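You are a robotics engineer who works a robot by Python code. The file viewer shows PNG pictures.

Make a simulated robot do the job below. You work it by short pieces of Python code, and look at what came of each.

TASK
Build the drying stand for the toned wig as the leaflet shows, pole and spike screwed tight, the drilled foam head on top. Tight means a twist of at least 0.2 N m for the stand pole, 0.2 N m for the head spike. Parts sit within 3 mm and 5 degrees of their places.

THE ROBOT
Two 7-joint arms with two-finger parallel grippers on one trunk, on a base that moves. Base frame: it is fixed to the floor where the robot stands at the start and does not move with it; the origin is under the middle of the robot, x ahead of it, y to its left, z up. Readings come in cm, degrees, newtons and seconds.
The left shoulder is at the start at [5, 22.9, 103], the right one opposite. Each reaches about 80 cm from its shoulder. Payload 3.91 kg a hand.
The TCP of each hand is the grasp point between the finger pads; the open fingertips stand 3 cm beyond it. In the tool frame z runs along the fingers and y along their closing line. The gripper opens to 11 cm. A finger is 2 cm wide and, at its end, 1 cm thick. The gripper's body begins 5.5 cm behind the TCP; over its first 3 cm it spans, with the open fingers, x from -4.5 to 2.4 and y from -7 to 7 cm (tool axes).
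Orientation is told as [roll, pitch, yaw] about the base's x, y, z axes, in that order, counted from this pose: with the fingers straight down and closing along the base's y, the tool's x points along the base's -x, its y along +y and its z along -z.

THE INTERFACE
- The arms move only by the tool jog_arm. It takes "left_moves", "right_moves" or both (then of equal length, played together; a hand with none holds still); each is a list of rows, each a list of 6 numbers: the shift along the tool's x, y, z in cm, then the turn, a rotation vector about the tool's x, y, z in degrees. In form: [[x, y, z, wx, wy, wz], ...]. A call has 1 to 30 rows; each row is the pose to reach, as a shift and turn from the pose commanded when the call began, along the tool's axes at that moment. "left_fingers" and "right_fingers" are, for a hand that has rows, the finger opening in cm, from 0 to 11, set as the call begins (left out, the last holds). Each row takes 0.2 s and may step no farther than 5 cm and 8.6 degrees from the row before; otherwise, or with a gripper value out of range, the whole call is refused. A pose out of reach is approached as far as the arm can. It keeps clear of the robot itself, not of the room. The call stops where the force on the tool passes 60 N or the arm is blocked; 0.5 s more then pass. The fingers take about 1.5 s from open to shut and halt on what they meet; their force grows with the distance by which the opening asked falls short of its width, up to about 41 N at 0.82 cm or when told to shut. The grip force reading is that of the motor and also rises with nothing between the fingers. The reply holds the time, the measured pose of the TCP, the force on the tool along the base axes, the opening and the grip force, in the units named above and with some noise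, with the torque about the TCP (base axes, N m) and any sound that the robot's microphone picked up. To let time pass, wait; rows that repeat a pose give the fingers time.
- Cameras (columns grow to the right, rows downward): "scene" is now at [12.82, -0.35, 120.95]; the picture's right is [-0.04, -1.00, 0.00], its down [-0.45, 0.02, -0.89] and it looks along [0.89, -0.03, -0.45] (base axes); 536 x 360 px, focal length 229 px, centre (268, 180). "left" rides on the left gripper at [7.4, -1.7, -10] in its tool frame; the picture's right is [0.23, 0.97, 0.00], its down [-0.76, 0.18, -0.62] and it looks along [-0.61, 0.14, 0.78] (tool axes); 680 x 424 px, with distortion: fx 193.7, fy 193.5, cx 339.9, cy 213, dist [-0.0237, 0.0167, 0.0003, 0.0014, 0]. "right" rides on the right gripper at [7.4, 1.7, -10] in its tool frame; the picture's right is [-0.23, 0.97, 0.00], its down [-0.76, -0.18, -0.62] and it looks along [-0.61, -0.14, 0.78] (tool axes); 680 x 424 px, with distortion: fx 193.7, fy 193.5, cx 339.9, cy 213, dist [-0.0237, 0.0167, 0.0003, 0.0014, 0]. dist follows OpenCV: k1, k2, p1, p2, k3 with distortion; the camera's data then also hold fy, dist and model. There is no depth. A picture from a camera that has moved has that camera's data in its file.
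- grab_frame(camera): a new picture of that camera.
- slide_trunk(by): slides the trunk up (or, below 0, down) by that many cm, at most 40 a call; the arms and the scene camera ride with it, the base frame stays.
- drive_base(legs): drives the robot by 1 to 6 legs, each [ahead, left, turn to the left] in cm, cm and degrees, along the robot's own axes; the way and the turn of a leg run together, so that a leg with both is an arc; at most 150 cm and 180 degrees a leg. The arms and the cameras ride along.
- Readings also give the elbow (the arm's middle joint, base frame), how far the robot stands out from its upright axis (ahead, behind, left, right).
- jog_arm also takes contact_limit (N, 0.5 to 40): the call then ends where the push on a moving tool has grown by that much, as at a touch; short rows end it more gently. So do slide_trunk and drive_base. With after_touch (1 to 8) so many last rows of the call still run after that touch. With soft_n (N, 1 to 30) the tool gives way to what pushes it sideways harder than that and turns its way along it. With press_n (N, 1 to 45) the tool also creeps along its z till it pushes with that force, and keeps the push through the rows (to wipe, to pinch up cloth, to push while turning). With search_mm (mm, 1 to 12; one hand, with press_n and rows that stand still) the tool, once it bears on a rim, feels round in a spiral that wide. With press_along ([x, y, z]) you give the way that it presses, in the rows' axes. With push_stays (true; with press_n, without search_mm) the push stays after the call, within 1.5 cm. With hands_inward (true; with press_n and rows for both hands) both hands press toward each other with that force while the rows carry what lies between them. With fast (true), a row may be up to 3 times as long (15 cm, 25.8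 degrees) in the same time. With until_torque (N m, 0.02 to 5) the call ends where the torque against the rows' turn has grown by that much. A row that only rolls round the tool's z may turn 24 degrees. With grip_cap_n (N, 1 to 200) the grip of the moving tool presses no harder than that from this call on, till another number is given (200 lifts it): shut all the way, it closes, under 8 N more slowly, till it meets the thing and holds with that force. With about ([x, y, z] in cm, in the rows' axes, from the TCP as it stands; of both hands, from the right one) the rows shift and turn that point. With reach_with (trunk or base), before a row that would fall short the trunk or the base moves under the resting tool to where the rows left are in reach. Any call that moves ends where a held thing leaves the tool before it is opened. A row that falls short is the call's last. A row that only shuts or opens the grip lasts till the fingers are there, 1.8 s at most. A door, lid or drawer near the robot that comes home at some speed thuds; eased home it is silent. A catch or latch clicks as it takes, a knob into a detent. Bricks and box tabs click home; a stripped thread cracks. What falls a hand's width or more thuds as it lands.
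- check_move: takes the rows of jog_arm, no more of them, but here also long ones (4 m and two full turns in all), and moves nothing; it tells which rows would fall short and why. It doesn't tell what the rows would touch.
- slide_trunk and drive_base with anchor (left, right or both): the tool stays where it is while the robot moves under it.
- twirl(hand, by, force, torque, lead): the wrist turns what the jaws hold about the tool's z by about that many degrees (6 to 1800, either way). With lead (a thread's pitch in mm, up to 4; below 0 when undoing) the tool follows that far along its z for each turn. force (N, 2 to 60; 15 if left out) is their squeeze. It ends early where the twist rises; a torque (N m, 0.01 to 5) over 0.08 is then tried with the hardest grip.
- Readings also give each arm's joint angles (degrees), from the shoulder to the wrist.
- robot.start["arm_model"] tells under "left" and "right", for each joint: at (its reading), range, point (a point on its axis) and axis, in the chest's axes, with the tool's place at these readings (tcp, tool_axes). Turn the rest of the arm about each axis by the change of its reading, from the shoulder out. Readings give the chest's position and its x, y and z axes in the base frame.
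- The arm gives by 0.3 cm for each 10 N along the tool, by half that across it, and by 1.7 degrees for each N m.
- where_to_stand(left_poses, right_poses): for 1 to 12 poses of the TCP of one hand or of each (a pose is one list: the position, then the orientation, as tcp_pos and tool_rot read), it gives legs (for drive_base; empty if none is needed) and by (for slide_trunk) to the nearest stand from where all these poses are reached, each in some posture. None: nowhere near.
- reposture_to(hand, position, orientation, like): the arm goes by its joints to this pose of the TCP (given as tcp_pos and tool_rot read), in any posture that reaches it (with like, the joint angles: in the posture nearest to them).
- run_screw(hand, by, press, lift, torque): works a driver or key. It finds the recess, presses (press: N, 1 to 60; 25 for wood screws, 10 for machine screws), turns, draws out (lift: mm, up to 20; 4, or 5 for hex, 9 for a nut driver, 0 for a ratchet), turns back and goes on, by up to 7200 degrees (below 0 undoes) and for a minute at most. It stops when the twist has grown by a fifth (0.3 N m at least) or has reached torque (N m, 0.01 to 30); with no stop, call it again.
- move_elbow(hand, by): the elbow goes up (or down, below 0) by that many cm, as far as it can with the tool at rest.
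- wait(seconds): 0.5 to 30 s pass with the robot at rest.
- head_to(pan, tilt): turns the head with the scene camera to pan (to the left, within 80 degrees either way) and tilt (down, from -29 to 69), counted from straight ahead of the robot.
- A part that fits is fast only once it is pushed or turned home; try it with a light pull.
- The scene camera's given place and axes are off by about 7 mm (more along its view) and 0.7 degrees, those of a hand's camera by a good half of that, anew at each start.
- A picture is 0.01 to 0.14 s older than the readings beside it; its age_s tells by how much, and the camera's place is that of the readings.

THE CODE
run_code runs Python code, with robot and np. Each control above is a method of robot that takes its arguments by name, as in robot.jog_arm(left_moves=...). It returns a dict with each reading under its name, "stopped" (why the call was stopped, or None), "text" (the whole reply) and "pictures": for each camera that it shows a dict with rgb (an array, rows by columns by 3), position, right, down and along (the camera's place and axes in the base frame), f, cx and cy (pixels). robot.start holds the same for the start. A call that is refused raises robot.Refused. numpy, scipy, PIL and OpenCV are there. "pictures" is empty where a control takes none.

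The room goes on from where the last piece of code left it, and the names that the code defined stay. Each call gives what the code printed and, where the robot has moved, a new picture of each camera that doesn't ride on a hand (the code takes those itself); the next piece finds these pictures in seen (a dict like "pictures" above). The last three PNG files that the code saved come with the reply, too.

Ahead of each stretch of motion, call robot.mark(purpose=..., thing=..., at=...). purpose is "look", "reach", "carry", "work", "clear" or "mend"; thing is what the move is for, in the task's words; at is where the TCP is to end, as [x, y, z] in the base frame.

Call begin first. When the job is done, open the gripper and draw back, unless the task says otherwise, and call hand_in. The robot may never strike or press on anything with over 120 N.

Request:
begin()

```text
The code runs in /workdir/runs/start0.
time_s: 0.0
left_tcp_pos: [54.64, 21.9, 102.78]
left_tool_rot: [0.0, 0.0, 0.0]
left_ft_force: [0.2, 0.5, 0.9]
left_ft_torque: [-0.03, 0.03, 0.02]
left_grip_width: 11.01
left_finger_force: 0.0
left_joint angles: [101.3, 30.4, -72.5, 66.5, 90.0, -115.2, 37.7]
left_elbow: [32.28, 36.76, 109.21]
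right_tcp_pos: [37.3, -18.47, 99.96]
right_tool_rot: [0.1, -0.2, 0.0]
right_ft_force: [0.2, 0.0, -0.3]
right_ft_torque: [0.04, 0.02, -0.03]
right_grip_width: 11.02
right_finger_force: 0.0
right_joint angles: [94.6, 45.5, -63.7, 114.6, -73.5, 115.2, -106.4]
right_elbow: [27.94, -43.69, 105.65]
trunk travel left (down, up): [-25.0, 25.3]
robot x, y, heading: [0.22, -0.43, -0.0]
stands out: [59.6, 29.5, 44.0, 50.6]
chest position: [-0.03, 0.11, 102.98]
chest axes: [[1.0, 0.0, 0.0], [0.0, 1.0, 0.0], [0.0, 0.0, 1.0]]
head pan, tilt: [-2.1, 26.7]
at 0 s; pictures: scene
```

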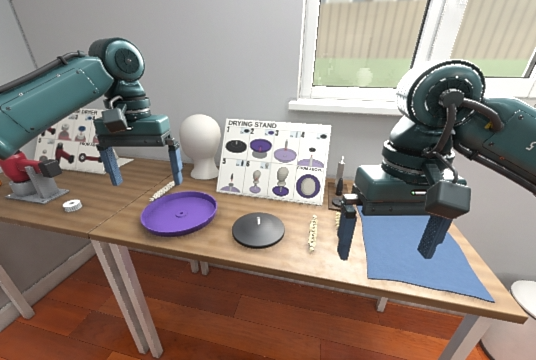

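```python
from PIL import Image
import cv2
print(robot.start.keys())
def save(p,name,scale=1,crop=None):
    im=Image.fromarray(p['rgb'] if isinstance(p,dict) else p)
    if crop: im=im.crop(crop)
    if scale!=1: im=im.resize((int(im.width*scale),int(im.height*scale)),Image.LANCZOS)
    im.save(name)
def grab(c):
    r=robot.grab_frame(camera=c)
    return r['pictures'][c]
S0=grab('scene');L0=grab('left');R0=grab('right')
print({k:v for k,v in L0.items() if k!='rgb'})
print({k:v for k,v in S0.items() if k!='rgb'})
save(S0,'s.png',3);save(L0,'l.png',2);save(R0,'r.png',2)
print(robot.start['arm_model'])
```

```text
dict_keys(['stopped', 'text', 'time_s', 'left_tcp_pos', 'left_tool_rot', 'left_ft_force', 'left_ft_torque', 'left_grip_width', 'left_finger_force', 'left_joint angles', 'left_elbow', 'right_tcp_pos', 'right_tool_rot', 'right_ft_force', 'right_ft_torque', 'right_grip_width', 'right_finger_force', 'right_joint angles', 'right_elbow', 'trunk travel left (down, up)', 'robot x, y, heading', 'stands out', 'chest position', 'chest axes', 'head pan, tilt', 'pictures', 'arm_model'])
{'position': array([ 47.44,  20.19, 112.93]), 'right': array([-0.227 ,  0.9739, -0.0012]), 'down': array([0.7626, 0.1785, 0.6218]), 'along': array([ 0.6058,  0.1403, -0.7832]), 'f': 193.7, 'cx': 339.9, 'cy': 213.0, 'fy': 193.5, 'dist': array([-0.0237,  0.0167,  0.0003,  0.0014,  0.    ]), 'model': 'radial', 'age_s': 0.109}
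{'position': array([ 12.82,  -0.35, 120.95]), 'right': array([-0.0364, -0.9993,  0.    ]), 'down': array([-0.4488,  0.0163, -0.8935]), 'along': array([ 0.8929, -0.0325, -0.4491]), 'f': 228.8, 'cx': 268.0, 'cy': 180.0, 'age_s': 0.126}
{'left': {'at': [101.31, 30.4, -72.46, 66.53, 89.99, -115.17, 37.66], 'range': [[-66.0, 170.0], [-23.0, 147.0], [-147.0, 147.0], [2.0, 144.0], [-164.0, 164.0], [-115.0, 115.0], [-172.0, 172.0]], 'point': [[5.0, 16.46, 0.0], [5.0, 22.9, 0.0], [12.87, 27.61, 1.57], [32.05, 36.94, 6.02], [40.15, 33.22, 10.1], [54.77, 21.94, 18.78], [54.77, 21.94, 13.28]], 'axis': [[0.0, -1.0, 0.0], [-0.1961, 0.0, 0.9806], [-0.8458, -0.506, -0.1691], [0.3365, -0.2599, -0.9051], [-0.7166, 0.5529, -0.4252], [-0.6109, -0.7917, 0.0001], [0.0001, 0.0001, 1.0]], 'slides': [False, False, False, False, False, False, False], 'tcp': [54.77, 21.94, -0.22], 'tool_axes': [[-1.0, -0.0001, 0.0001], [-0.0001, 1.0, -0.0001], [-0.0001, -0.0001, -1.0]]}, 'right': {'at': [94.61, 45.54, -63.65, 114.63, -73.5, 115.16, -106.44], 'range': [[-66.0, 170.0], [-23.0, 147.0], [-147.0, 147.0], [2.0, 144.0], [-164.0, 164.0], [-115.0, 115.0], [-172.0, 172.0]], 'point': [[5.0, -16.46, 0.0], [5.0, -22.9, 0.0], [11.49, -29.54, 0.52], [27.85, -43.77, 2.73], [32.08, -36.21, 7.33], [37.3, -18.5, 16.01], [37.3, -18.5, 10.51]], 'axis': [[0.0, -1.0, 0.0], [0.0804, 0.0, -0.9968], [0.6982, -0.7137, 0.0563], [-0.3878, -0.3109, 0.8677], [0.2561, 0.868, 0.4254], [-0.9591, 0.2829, 0.0001], [0.0, 0.0003, -1.0]], 'slides': [False, False, False, False, False, False, False], 'tcp': [37.3, -18.5, -2.99], 'tool_axes': [[-1.0, -0.0001, 0.0], [-0.0001, 1.0, 0.0003], [0.0, 0.0003, -1.0]]}}
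at 0 s; pictures: s.png, l.png, r.png
```

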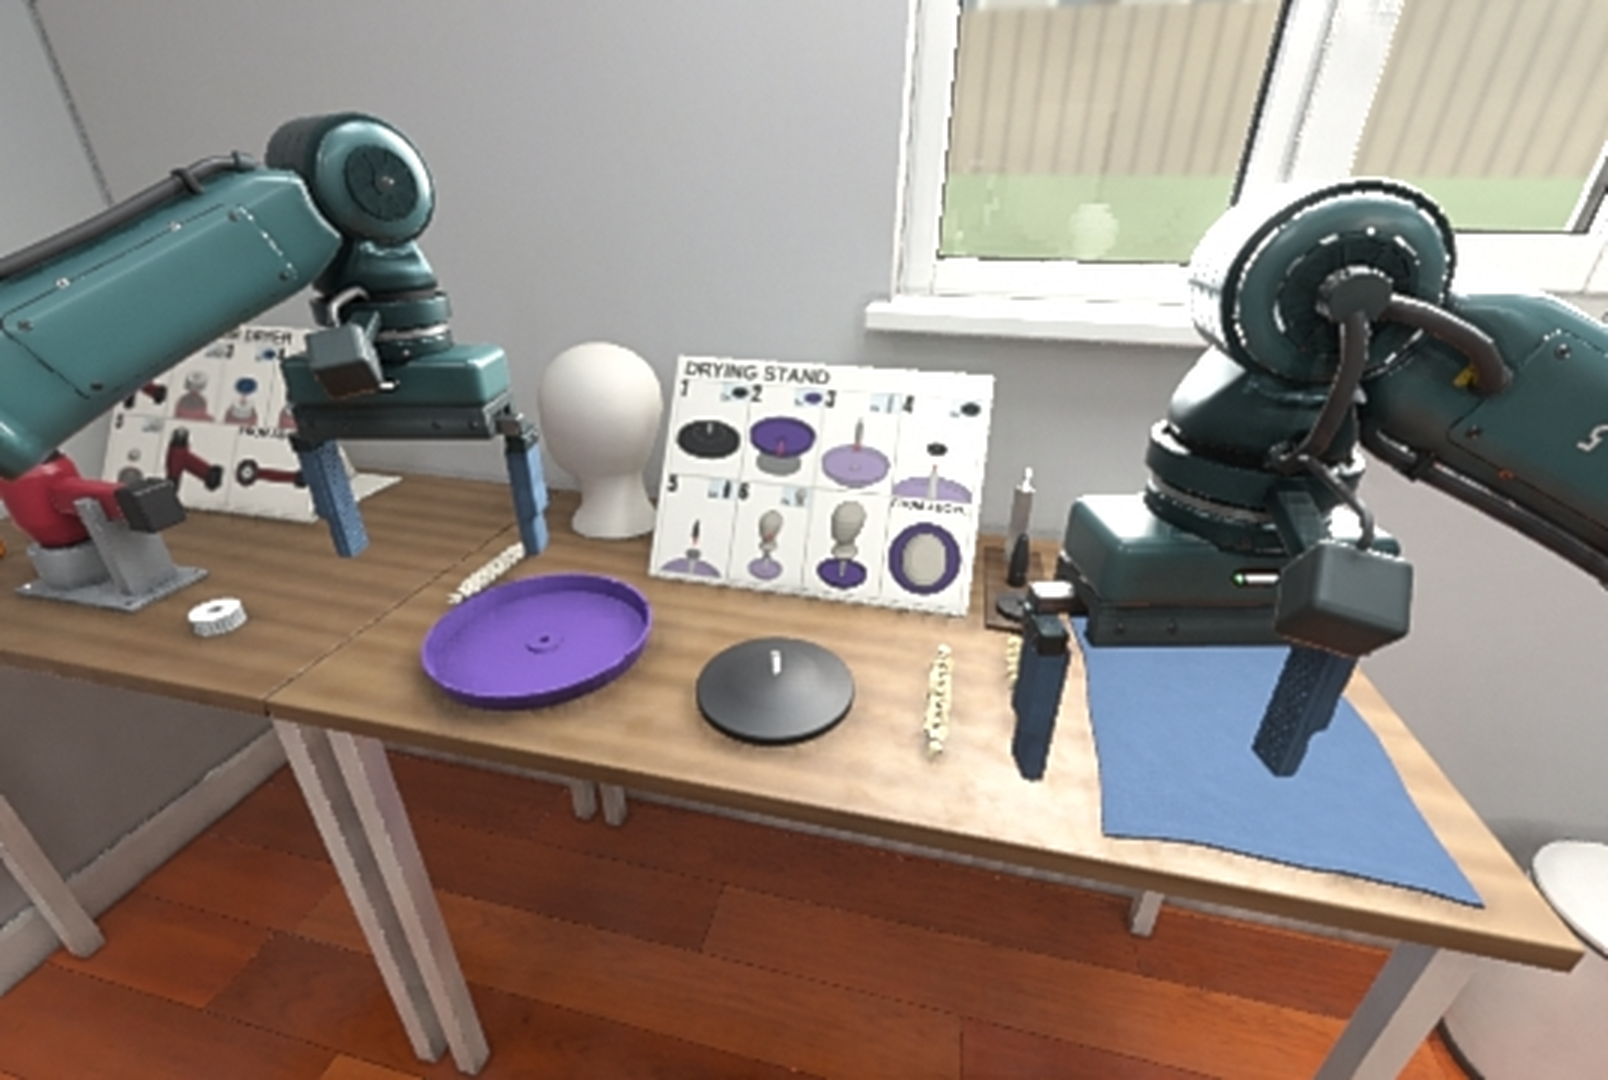

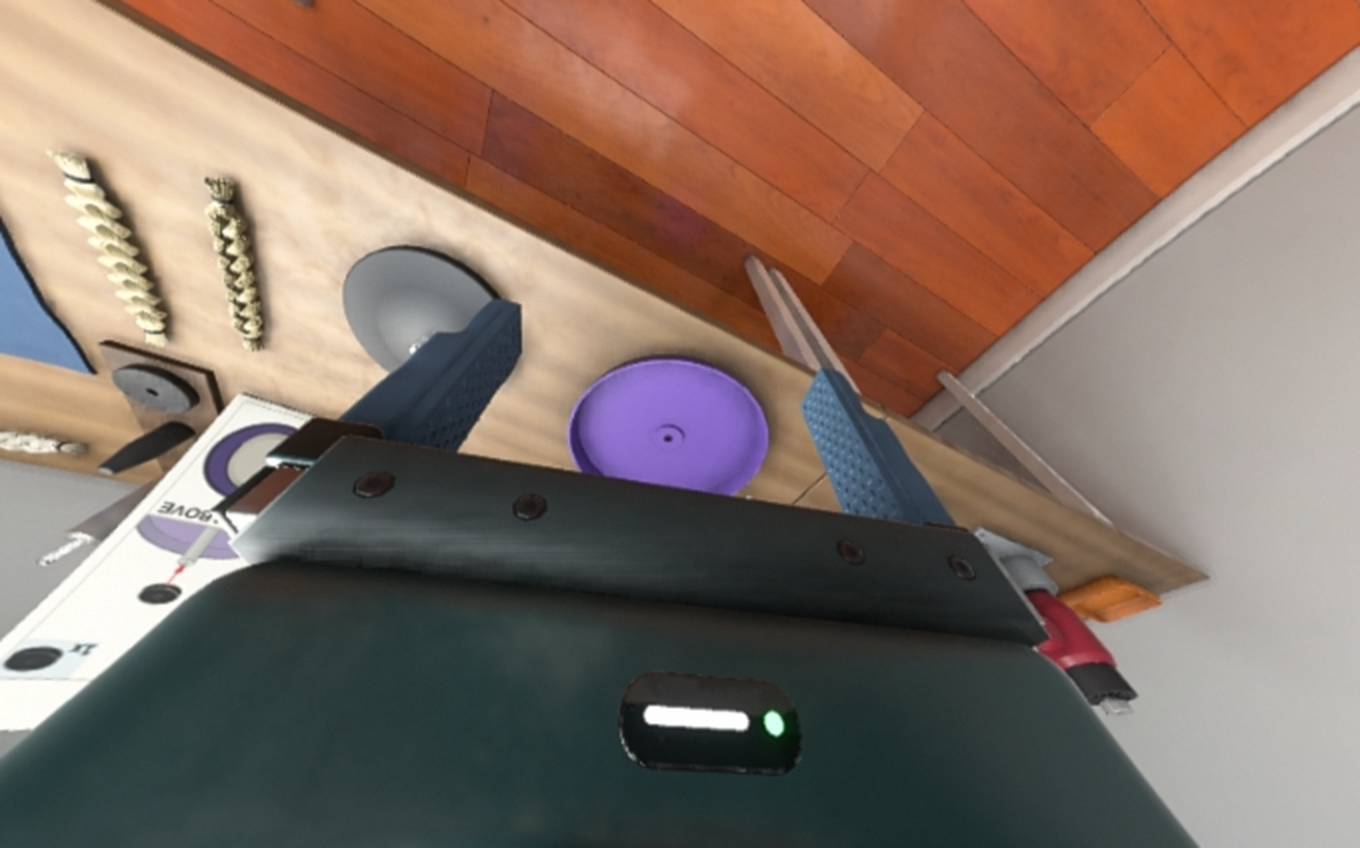

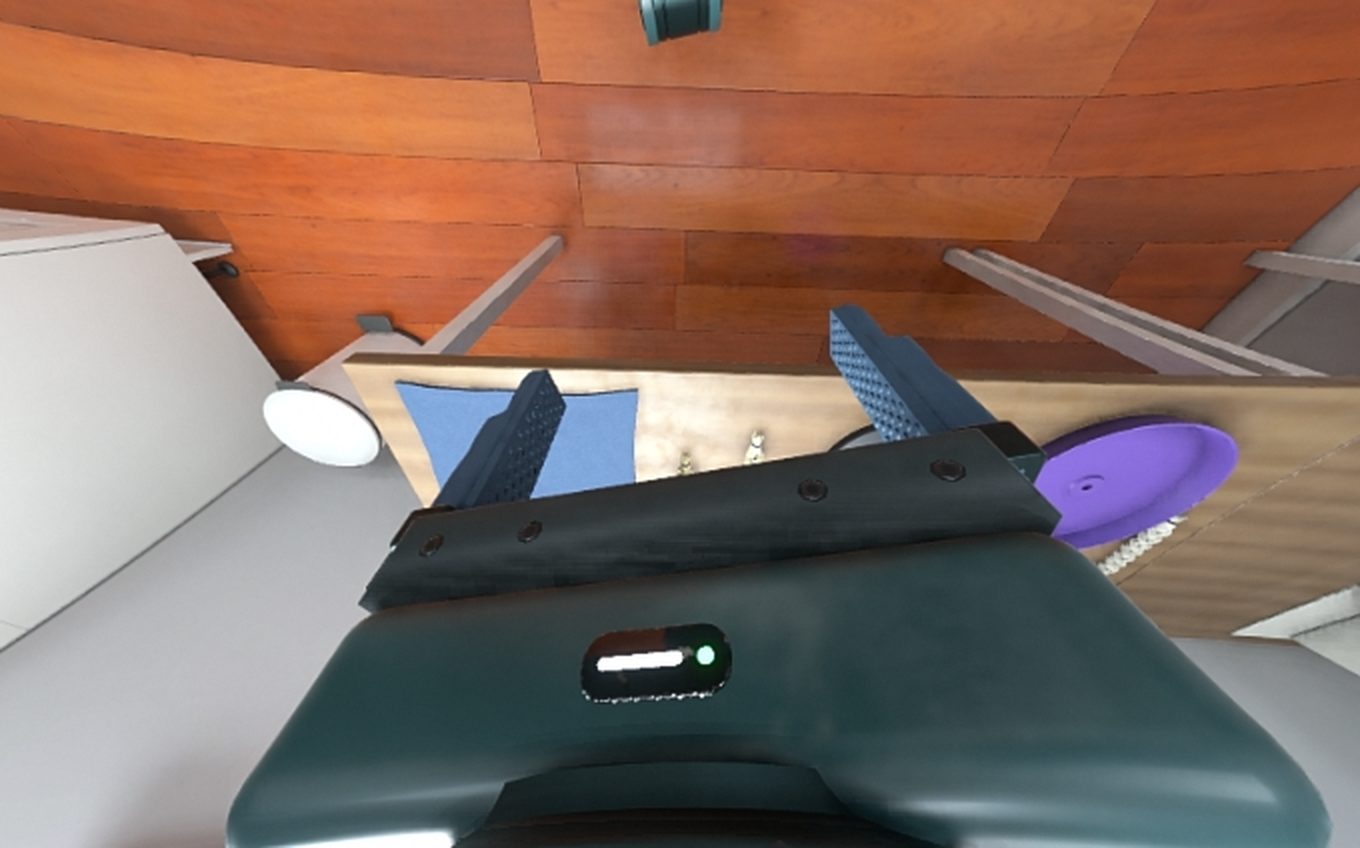

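```python
def avg(c,n=8):
    ps=[grab(c) for _ in range(n)]
    p=dict(ps[-1]); p['rgb']=np.mean([q['rgb'].astype(float) for q in ps],0).round().astype(np.uint8)
    return p
S0=avg('scene',12); L0=avg('left',6); R0=avg('right',6)
save(S0,'a.png',10,(210,110,340,210))
save(S0,'b.png',10,(300,140,400,260))
Image.fromarray(L0['rgb']).crop((0,100,260,380)).rotate(180).resize((1300,1400),Image.LANCZOS).save('c.png')
```

```text
at 0 s; pictures: a.png, b.png, c.png
```

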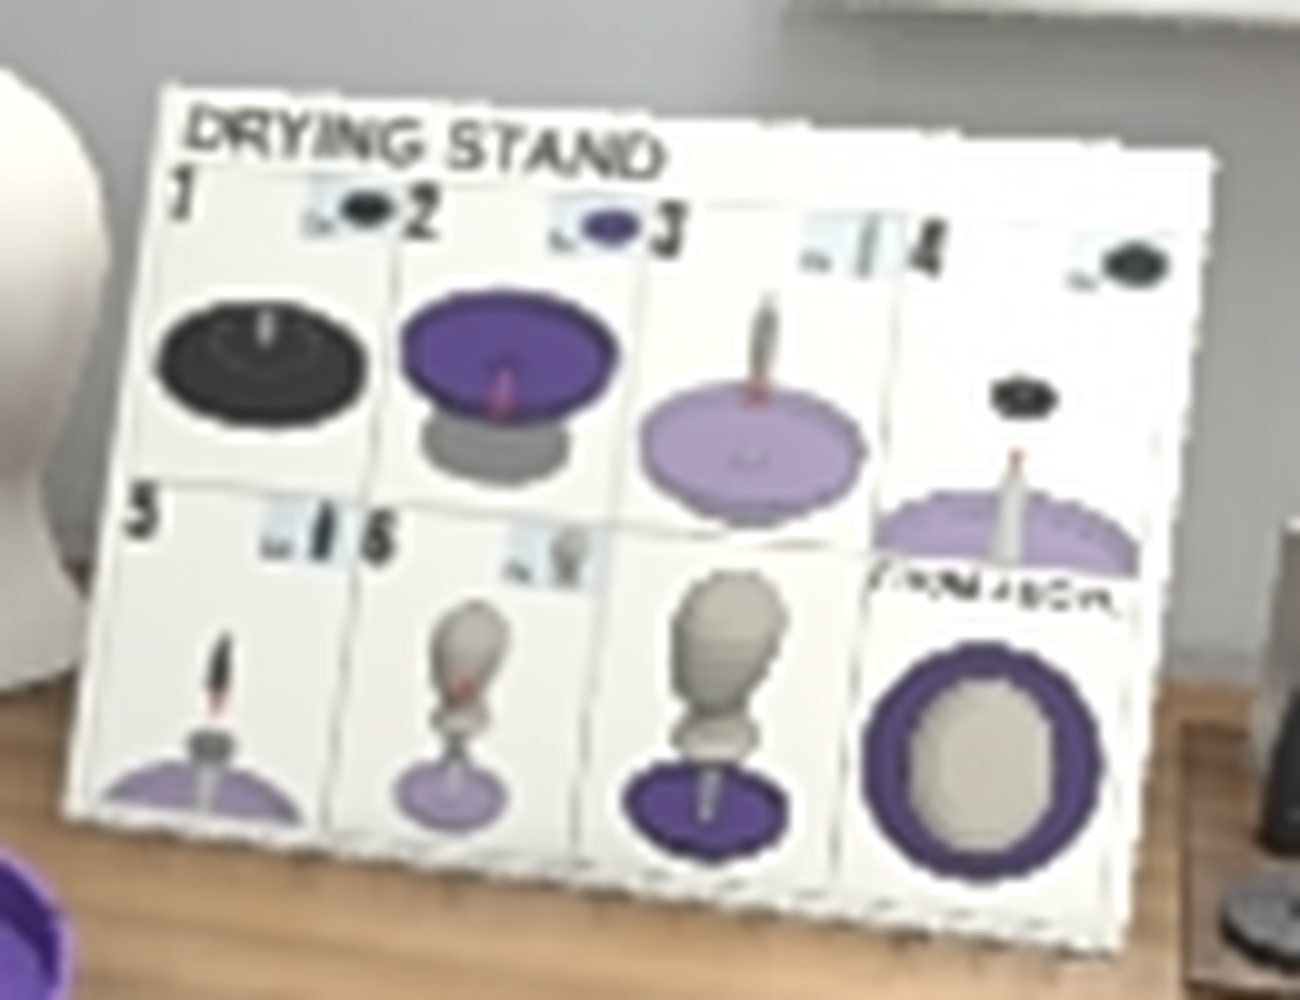

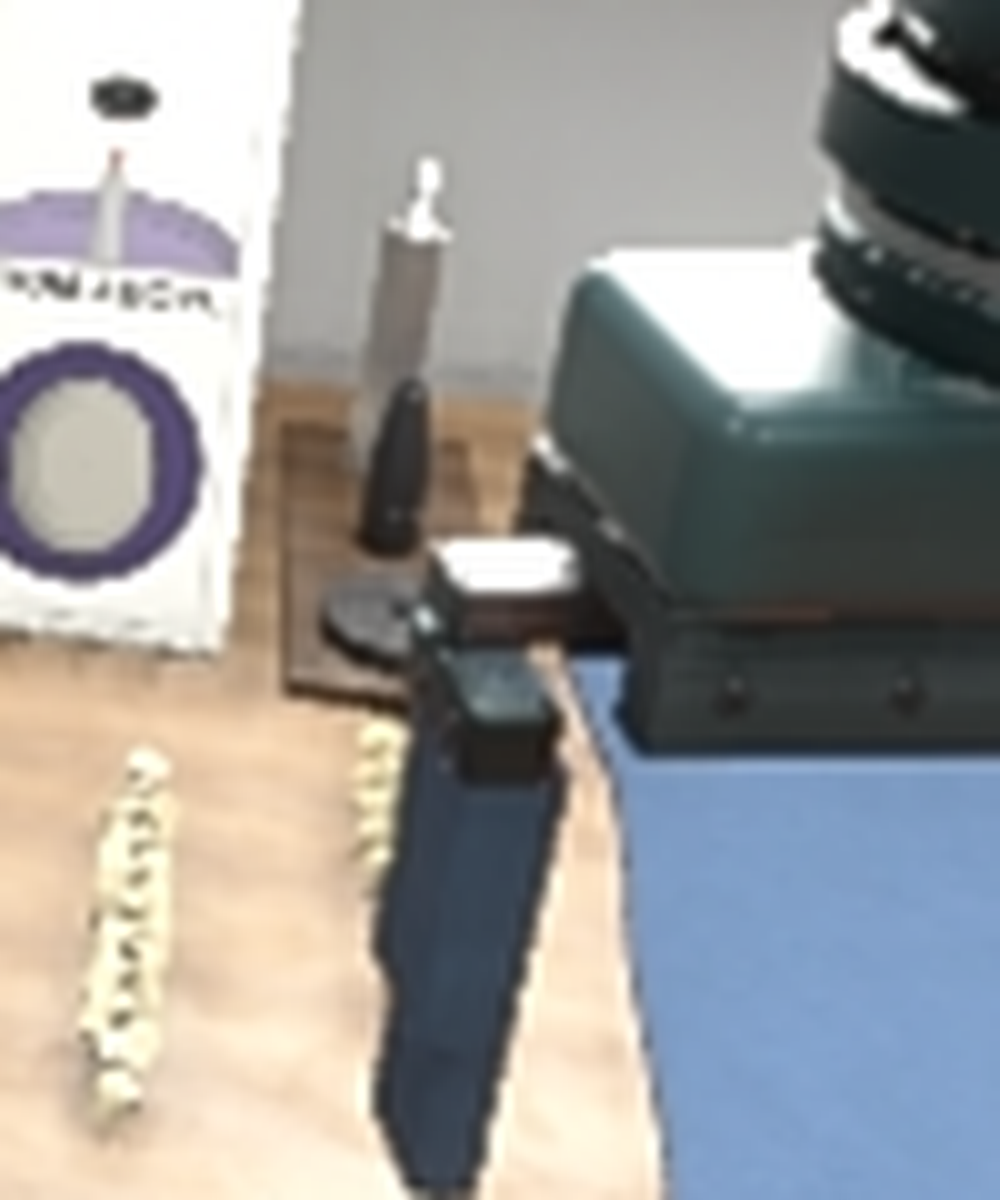

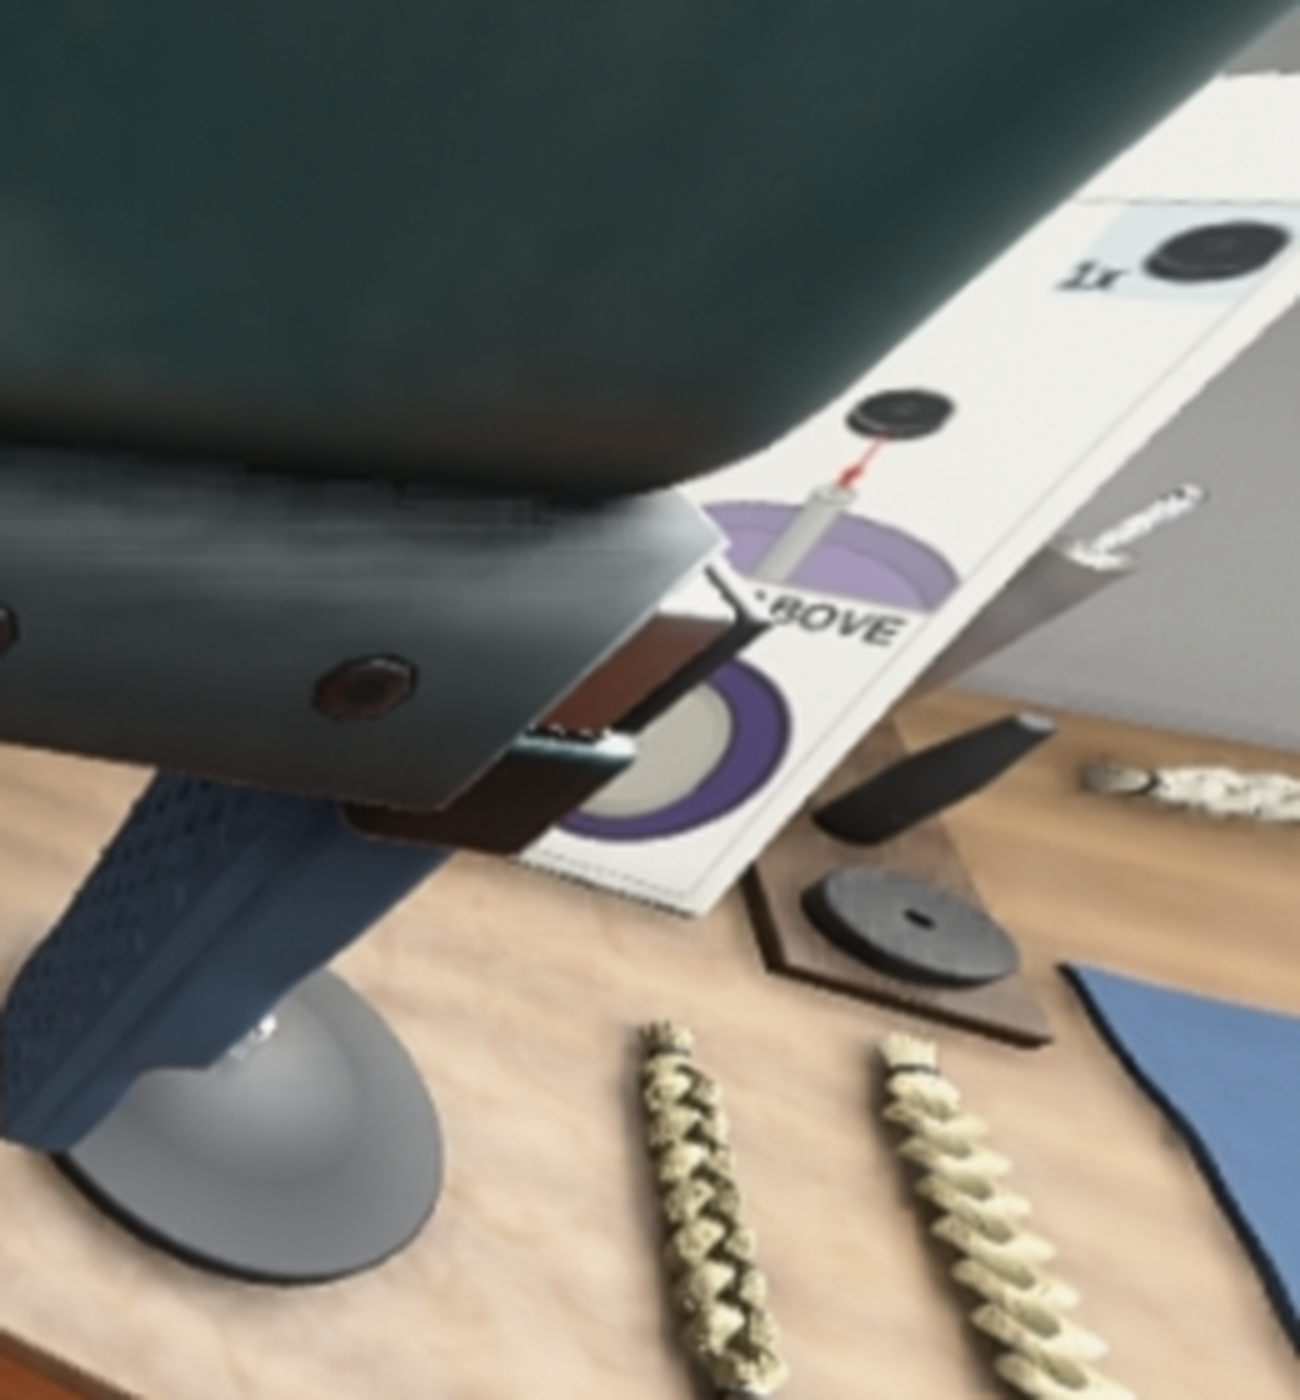

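```python
from scipy.spatial.transform import Rotation as Rot
def ray(p,u,v):
    fx=p['f']; fy=p.get('fy',fx)
    if 'dist' in p and p['dist'] is not None:
        K=np.array([[fx,0,p['cx']],[0,fy,p['cy']],[0,0,1.]])
        x,y=cv2.undistortPointsIter(np.array([[[u,v]]],float),K,np.array(p['dist'],float),None,None,(3,100,1e-10))[0,0]
    else: x,y=(u-p['cx'])/fx,(v-p['cy'])/fy
    d=x*np.array(p['right'])+y*np.array(p['down'])+np.array(p['along'])
    return np.array(p['position'],float),d/np.linalg.norm(d)
def proj(p,P):
    P=np.atleast_2d(np.array(P,float))-p['position']
    X=np.stack([P@p['right'],P@p['down'],P@p['along']],1)
    x=X[:,0]/X[:,2];y=X[:,1]/X[:,2]
    if 'dist' in p and p['dist'] is not None:
        k1,k2,p1,p2,k3=p['dist'];r2=x*x+y*y;k=1+k1*r2+k2*r2*r2+k3*r2**3
        x,y=x*k+2*p1*x*y+p2*(r2+2*x*x),y*k+p1*(r2+2*y*y)+2*p2*x*y
    return np.stack([p['f']*x+p['cx'],p.get('fy',p['f'])*y+p['cy']],1)
def onz(p,u,v,z):
    o,d=ray(p,u,v);return o+d*(z-o[2])/d[2]
def tri(*obs):
    A=np.zeros((3,3));b=np.zeros(3);rs=[ray(*o) for o in obs]
    for o,d in rs:
        M=np.eye(3)-np.outer(d,d);A+=M;b+=M@o
    P=np.linalg.solve(A,b)
    return P.round(2),[round(float(np.linalg.norm(np.cross(P-o,d))),2) for o,d in rs]
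from PIL import ImageDraw
def zoom(p,name,box,s,pts=None,step=10,gamma=1):
    a=p['rgb']
    if gamma!=1: a=(255*(a/255.)**gamma).astype(np.uint8)
    im=Image.fromarray(a).crop(box).resize(((box[2]-box[0])*s,(box[3]-box[1])*s),Image.BICUBIC)
    d=ImageDraw.Draw(im)
    # pixel coords: centre of pixel i is i
    for x in range((box[0]//step+1)*step,box[2],step):
        X=(x-box[0]+.5)*s; d.line([X,0,X,8],fill=(255,0,0)); d.text((X+2,8),str(x),fill=(255,0,0))
    for y in range((box[1]//step+1)*step,box[3],step):
        Y=(y-box[1]+.5)*s; d.line([0,Y,8,Y],fill=(255,0,0)); d.text((10,Y-5),str(y),fill=(255,0,0))
    if pts is not None:
        for u,v in pts:
            X=(u-box[0]+.5)*s;Y=(v-box[1]+.5)*s
            d.ellipse([X-1.5,Y-1.5,X+1.5,Y+1.5],fill=(0,255,0))
    im.save(name)
zoom(S0,'a.png',(130,105,300,260),8)
zoom(L0,'b.png',(160,110,400,260),6)
zoom(R0,'c.png',(480,190,640,300),8)
```

```text
at 0 s; pictures: a.png, b.png, c.png
```

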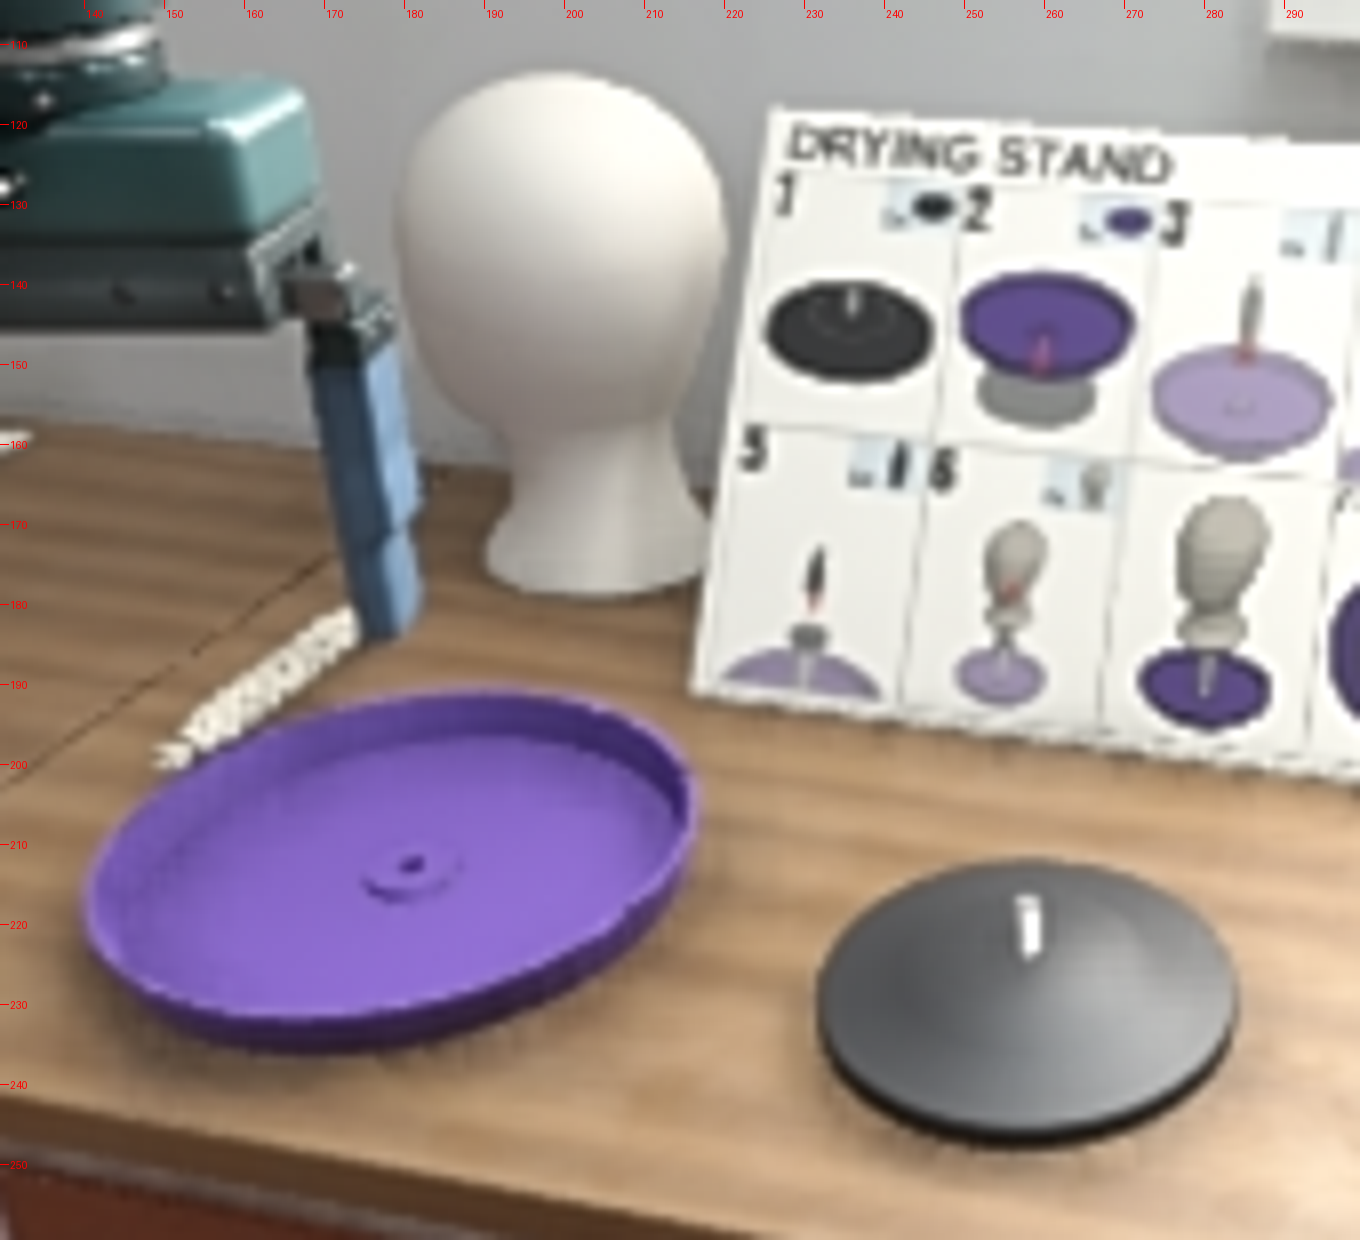

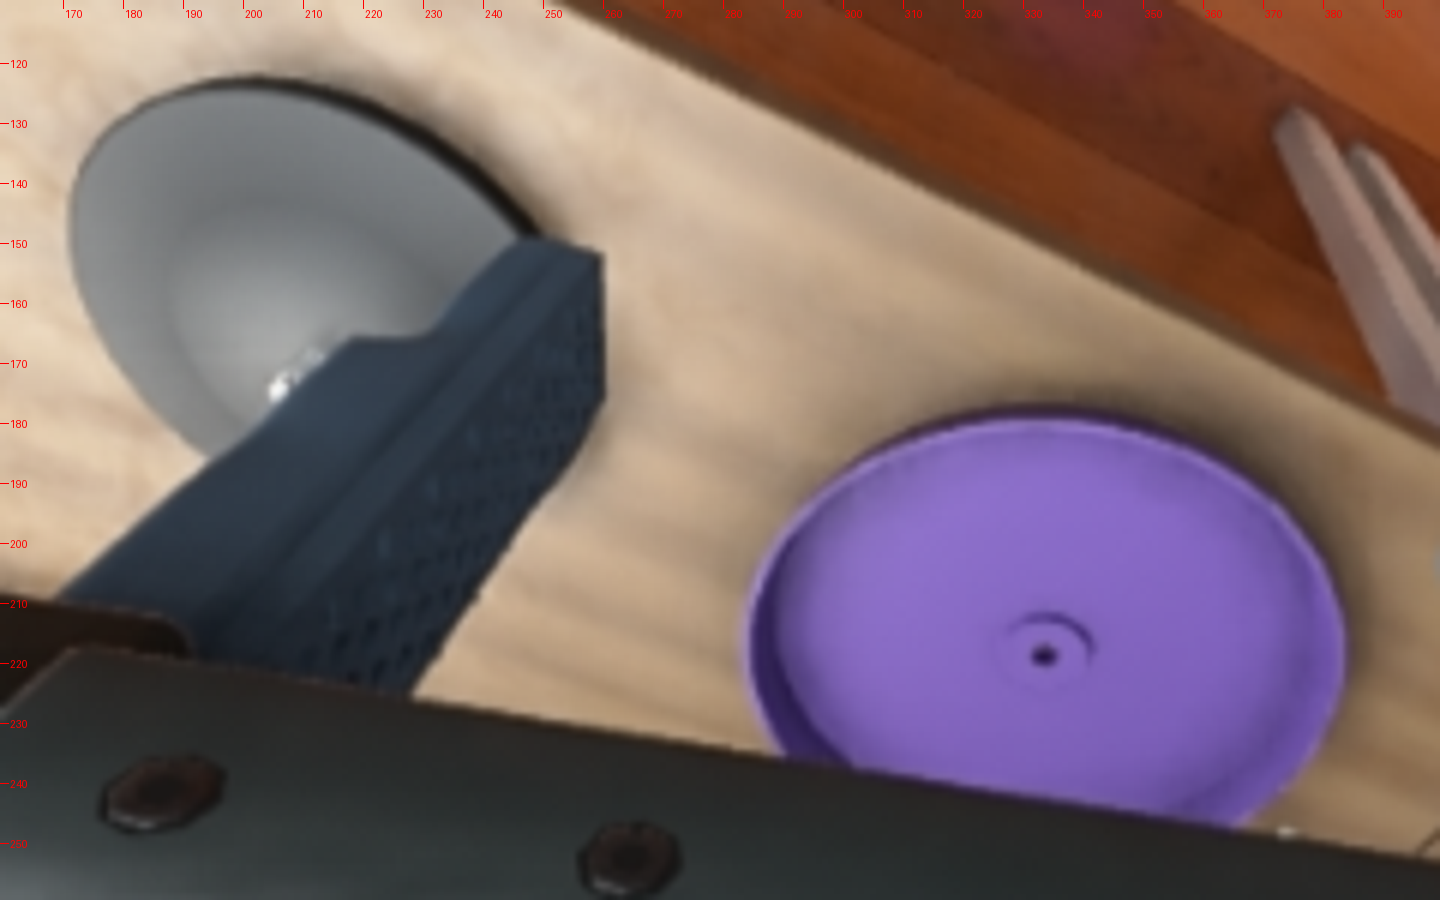

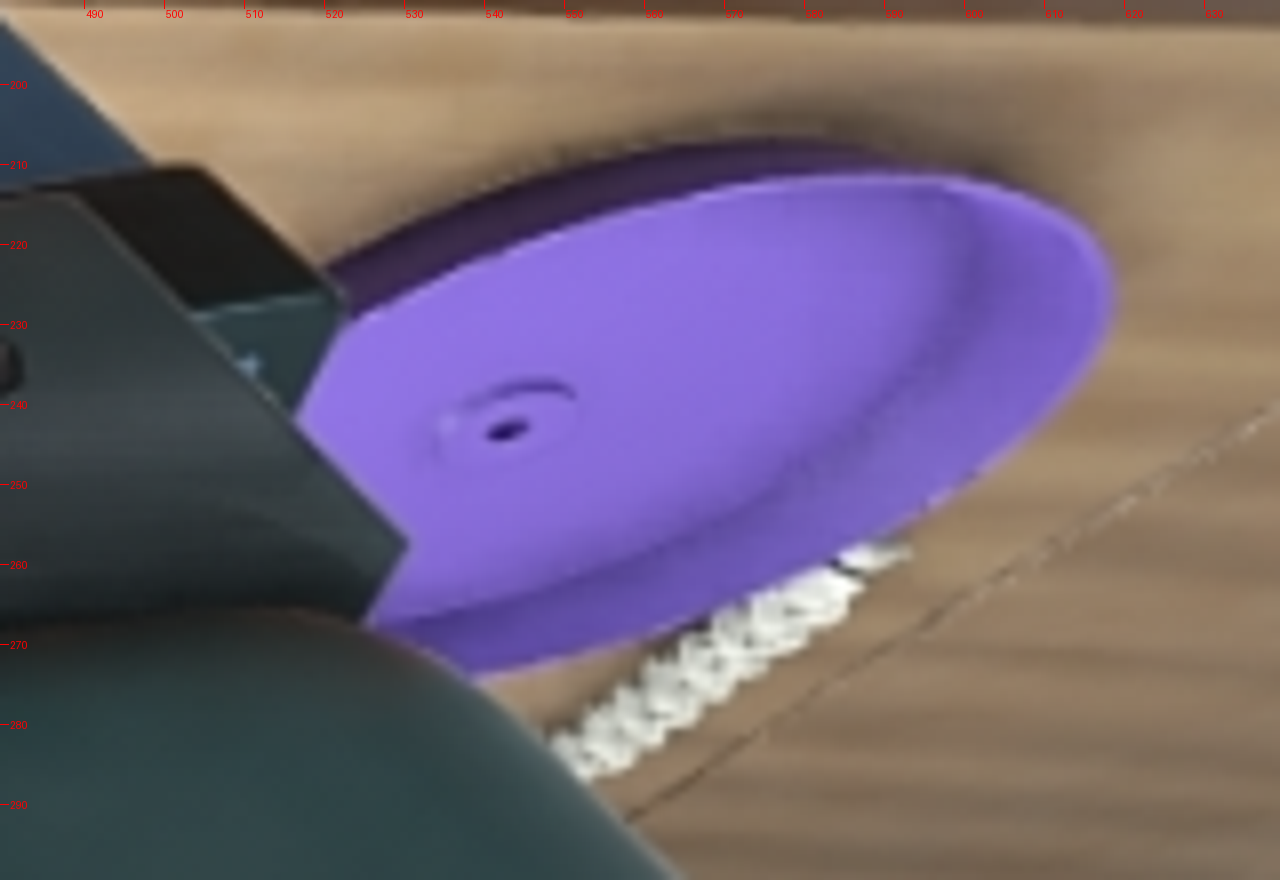

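```python
print('tray hole',tri((S0,181,212.4),(L0,333.6,218.7),(R0,542.8,243.2)),tri((L0,333.6,218.7),(R0,542.8,243.2)))
print('stud top',tri((S0,258,217),(L0,206,174.5)))
zoom(S0,'a.png',(310,145,370,225),14,step=5)
zoom(L0,'b.png',(10,160,130,300),9)
```

```text
tray hole (array([78.02, 26.05, 76.15]), [0.71, 0.38, 0.38]) (array([78.06, 25.73, 75.95]), [0.1, 0.1])
stud top (array([68.48,  0.38, 81.15]), [0.38, 0.38])
at 0 s; pictures: a.png, b.png
```

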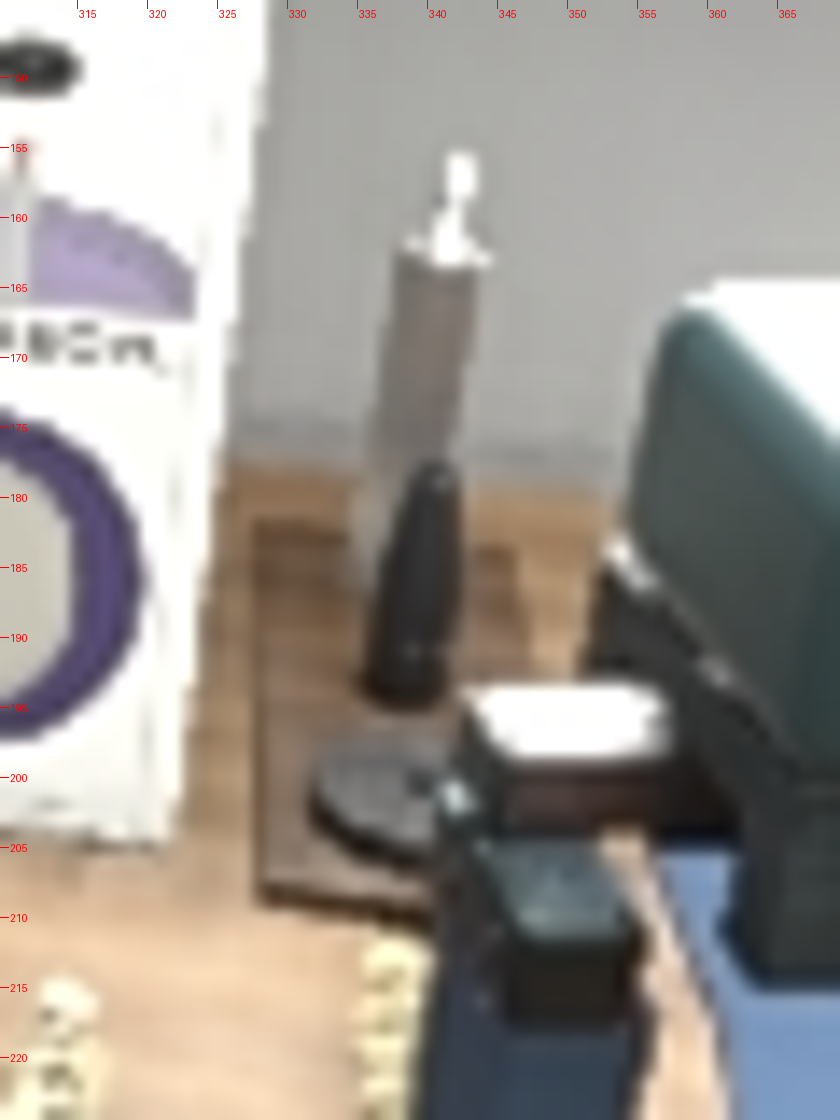

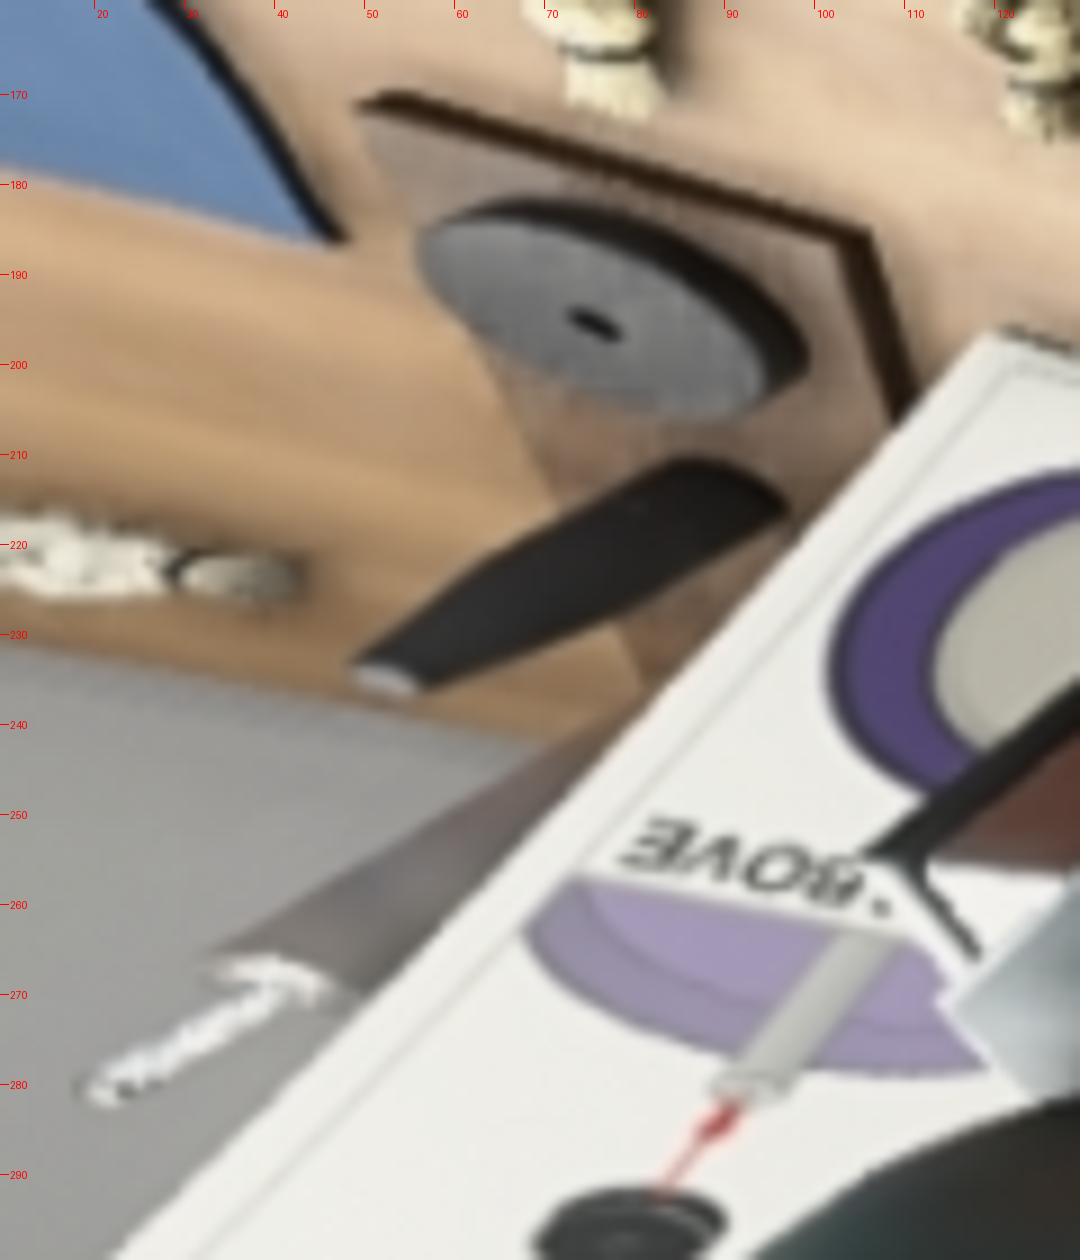

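```python
print('disc hole',tri((S0,339.6,200.3),(L0,75.6,195.6)))
print('spike top',tri((S0,340.7,178.3),(L0,52.5,235)))
print('spike bot',tri((S0,338.2,193.5),(L0,88,215)))
print('pole stud top',tri((S0,342.5,155.5),(L0,20.5,281)))
print('pole shoulder',tri((S0,341,162.5),(L0,40,268.5)))
print('board corner',tri((S0,328,207.6),(L0,102.5,187)))
print('leaflet corner',tri((S0,321.5,205),(L0,119.5,196.3)))
for n,(u,v) in dict(leafBL=(215.5,191),headfront=(203,179),headL=(190,173),tableFL=(91,236),tableFR=(526,320),tableFmid=(268,272),back=(330,177),backL=(185,163)).items():
    print(n,onz(S0,u,v,75).round(1))
# circle fits
from scipy.optimize import least_squares
def circfit(p,uv,z):
    P=np.array([onz(p,u,v,z) for u,v in uv])[:,:2]
    r=least_squares(lambda q:np.linalg.norm(P-q[:2],axis=1)-q[2],[*P.mean(0),5]);return r.x.round(2),np.abs(r.fun).max().round(2)
for z in [77,77.5,78]:
  print(z,circfit(S0,[(140,217),(150,227),(170,232),(190,229),(210,217),(217,204),(210,195),(190,190.5),(170,193),(150,202)],z),
   circfit(L0,[(283.3,216),(290,196),(310,183),(333,179.3),(360,185),(378,200),(384,218),(378,235)],z))
for z in [75.5,76]:
  print(z,circfit(S0,[(231.5,229),(240,241),(258,245.5),(275,241),(284.3,229),(275,216),(258,211.5),(240,216.5)],z),circfit(L0,[(171,145),(176,131),(200,124),(225,131),(245,148),(177,168),(190,183)],z))
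```

```text
disc hole (array([ 81.85, -28.62,  78.18]), [0.51, 0.51])
spike top (array([ 88.27, -30.25,  83.8 ]), [0.54, 0.54])
spike bot (array([ 88.1 , -30.18,  77.46]), [0.61, 0.61])
pole stud top (array([ 95.16, -32.22,  90.06]), [0.41, 0.41])
pole shoulder (array([ 94.65, -31.87,  87.51]), [0.55, 0.55])
board corner (array([ 79.24, -23.9 ,  76.98]), [0.57, 0.57])
leaflet corner (array([ 81.57, -22.22,  76.55]), [0.54, 0.54])
leafBL [95.  18.1 75. ]
headfront [106.2  25.6  75. ]
headL [112.9  33.2  75. ]
tableFL [68.6 50.9 75. ]
tableFR [ 39.5 -53.4  75. ]
tableFmid [53.3 -1.8 75. ]
back [106.2 -32.2  75. ]
backL [125.6  39.1  75. ]
77 (array([79.79, 27.4 , 12.48]), np.float64(0.78)) (array([78.72, 25.8 , 12.29]), np.float64(0.14))
77.5 (array([79.03, 27.09, 12.34]), np.float64(0.77)) (array([78.28, 25.72, 12.12]), np.float64(0.14))
78 (array([78.26, 26.77, 12.2 ]), np.float64(0.76)) (array([77.85, 25.65, 11.95]), np.float64(0.13))
75.5 (array([70.54,  0.73,  8.25]), np.float64(0.25)) (array([70.16, -1.24,  8.32]), np.float64(0.08))
76 (array([69.91,  0.72,  8.16]), np.float64(0.25)) (array([69.85, -0.95,  8.21]), np.float64(0.08))
at 0 s; pictures: none, as the robot has not moved
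```

```python
print(R0['position'])
for uv in [(340,20),(322,5),(360,5),(100,0),(200,0),(500,0),(670,0)]:
    print(uv,[onz(R0,*uv,z).round(1) for z in (0,20,60)])
th=np.radians(-15.6); EX=np.array([np.cos(th),np.sin(th),0]);EY=np.array([-np.sin(th),np.cos(th),0]);EZ=np.array([0,0,1.])
def T(P): P=np.array(P,float); return np.array([P@EX,P@EY,P[2]]).round(2)
def W(x,y,z): return x*EX+y*EY+z*EZ
for n,uv in dict(legR=(280,120),legL=(478,128),legL2=(490,127)).items(): print(n,T(onz(R0,*uv,0)))
print([T(onz(R0,*uv,75)) for uv in [(172,181),(350,185),(600,191)]])
print([T(onz(L0,*uv,75)) for uv in [(100,33),(300,133),(560,270)]])
def pose(P,rpy): return [*map(float,P),*rpy]
for yaw in (-15.6,74.4,-105.6):
    r=robot.where_to_stand(right_poses=[pose([94.8,-32,86],[0,0,yaw]),pose([94.8,-32,96],[0,0,yaw]),pose([69.9,-.5,90],[0,0,-15.6])])
    print(r['text'])
zoom(R0,'a.png',(280,0,400,60),8)
zoom(S0,'b.png',(200,60,420,220),6)
```

```text
[ 29.8  -16.77 110.12]
(340, 20) [array([ 17.4, -14. ,   0. ]), array([ 19.7, -14.5,  20. ]), array([ 24.2, -15.5,  60. ])]
(322, 5) [array([ 11.8, -20. ,  -0. ]), array([ 15.1, -19.4,  20. ]), array([ 21.6, -18.2,  60. ])]
(360, 5) [array([15.2, -5.4,  0. ]), array([17.9, -7.5, 20. ]), array([ 23.2, -11.6,  60. ])]
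(100, 0) [array([  -6., -102.,    0.]), array([  0.5, -86.5,  20. ]), array([ 13.5, -55.6,  60. ])]
(200, 0) [array([  0.4, -65.6,   0. ]), array([  5.8, -56.7,  20. ]), array([ 16.4, -39. ,  60. ])]
(500, 0) [array([27.2, 46.8,  0. ]), array([27.7, 35.2, 20. ]), array([28.6, 12.1, 60. ])]
(670, 0) [array([ 45.5, 103.1,  -0. ]), array([42.6, 81.3, 20. ]), array([36.9, 37.8, 60. ])]
legR [ 59.43 -38.79   0.  ]
legL [58.88 67.59  0.  ]
legL2 [58.12 73.77  0.  ]
[array([ 54.21, -42.07,  75.  ]), array([53.65, -5.18, 75.  ]), array([52.91, 47.2 , 75.  ])]
[array([54.5 ,  1.12, 75.  ]), array([53.38, 30.73, 75.  ]), array([ 53.07, 120.49,  75.  ])]
legs: [[30.0, -15.0, 0.0], [0.0, 0.0, 30.0]]
by: 0.0
legs: [[30.0, -15.0, 0.0], [0.0, 0.0, 30.0]]
by: 0.0
legs: [[30.0, -15.0, 0.0], [0.0, 0.0, 30.0]]
by: 0.0
at 0 s; pictures: scene, a.png, b.png
```

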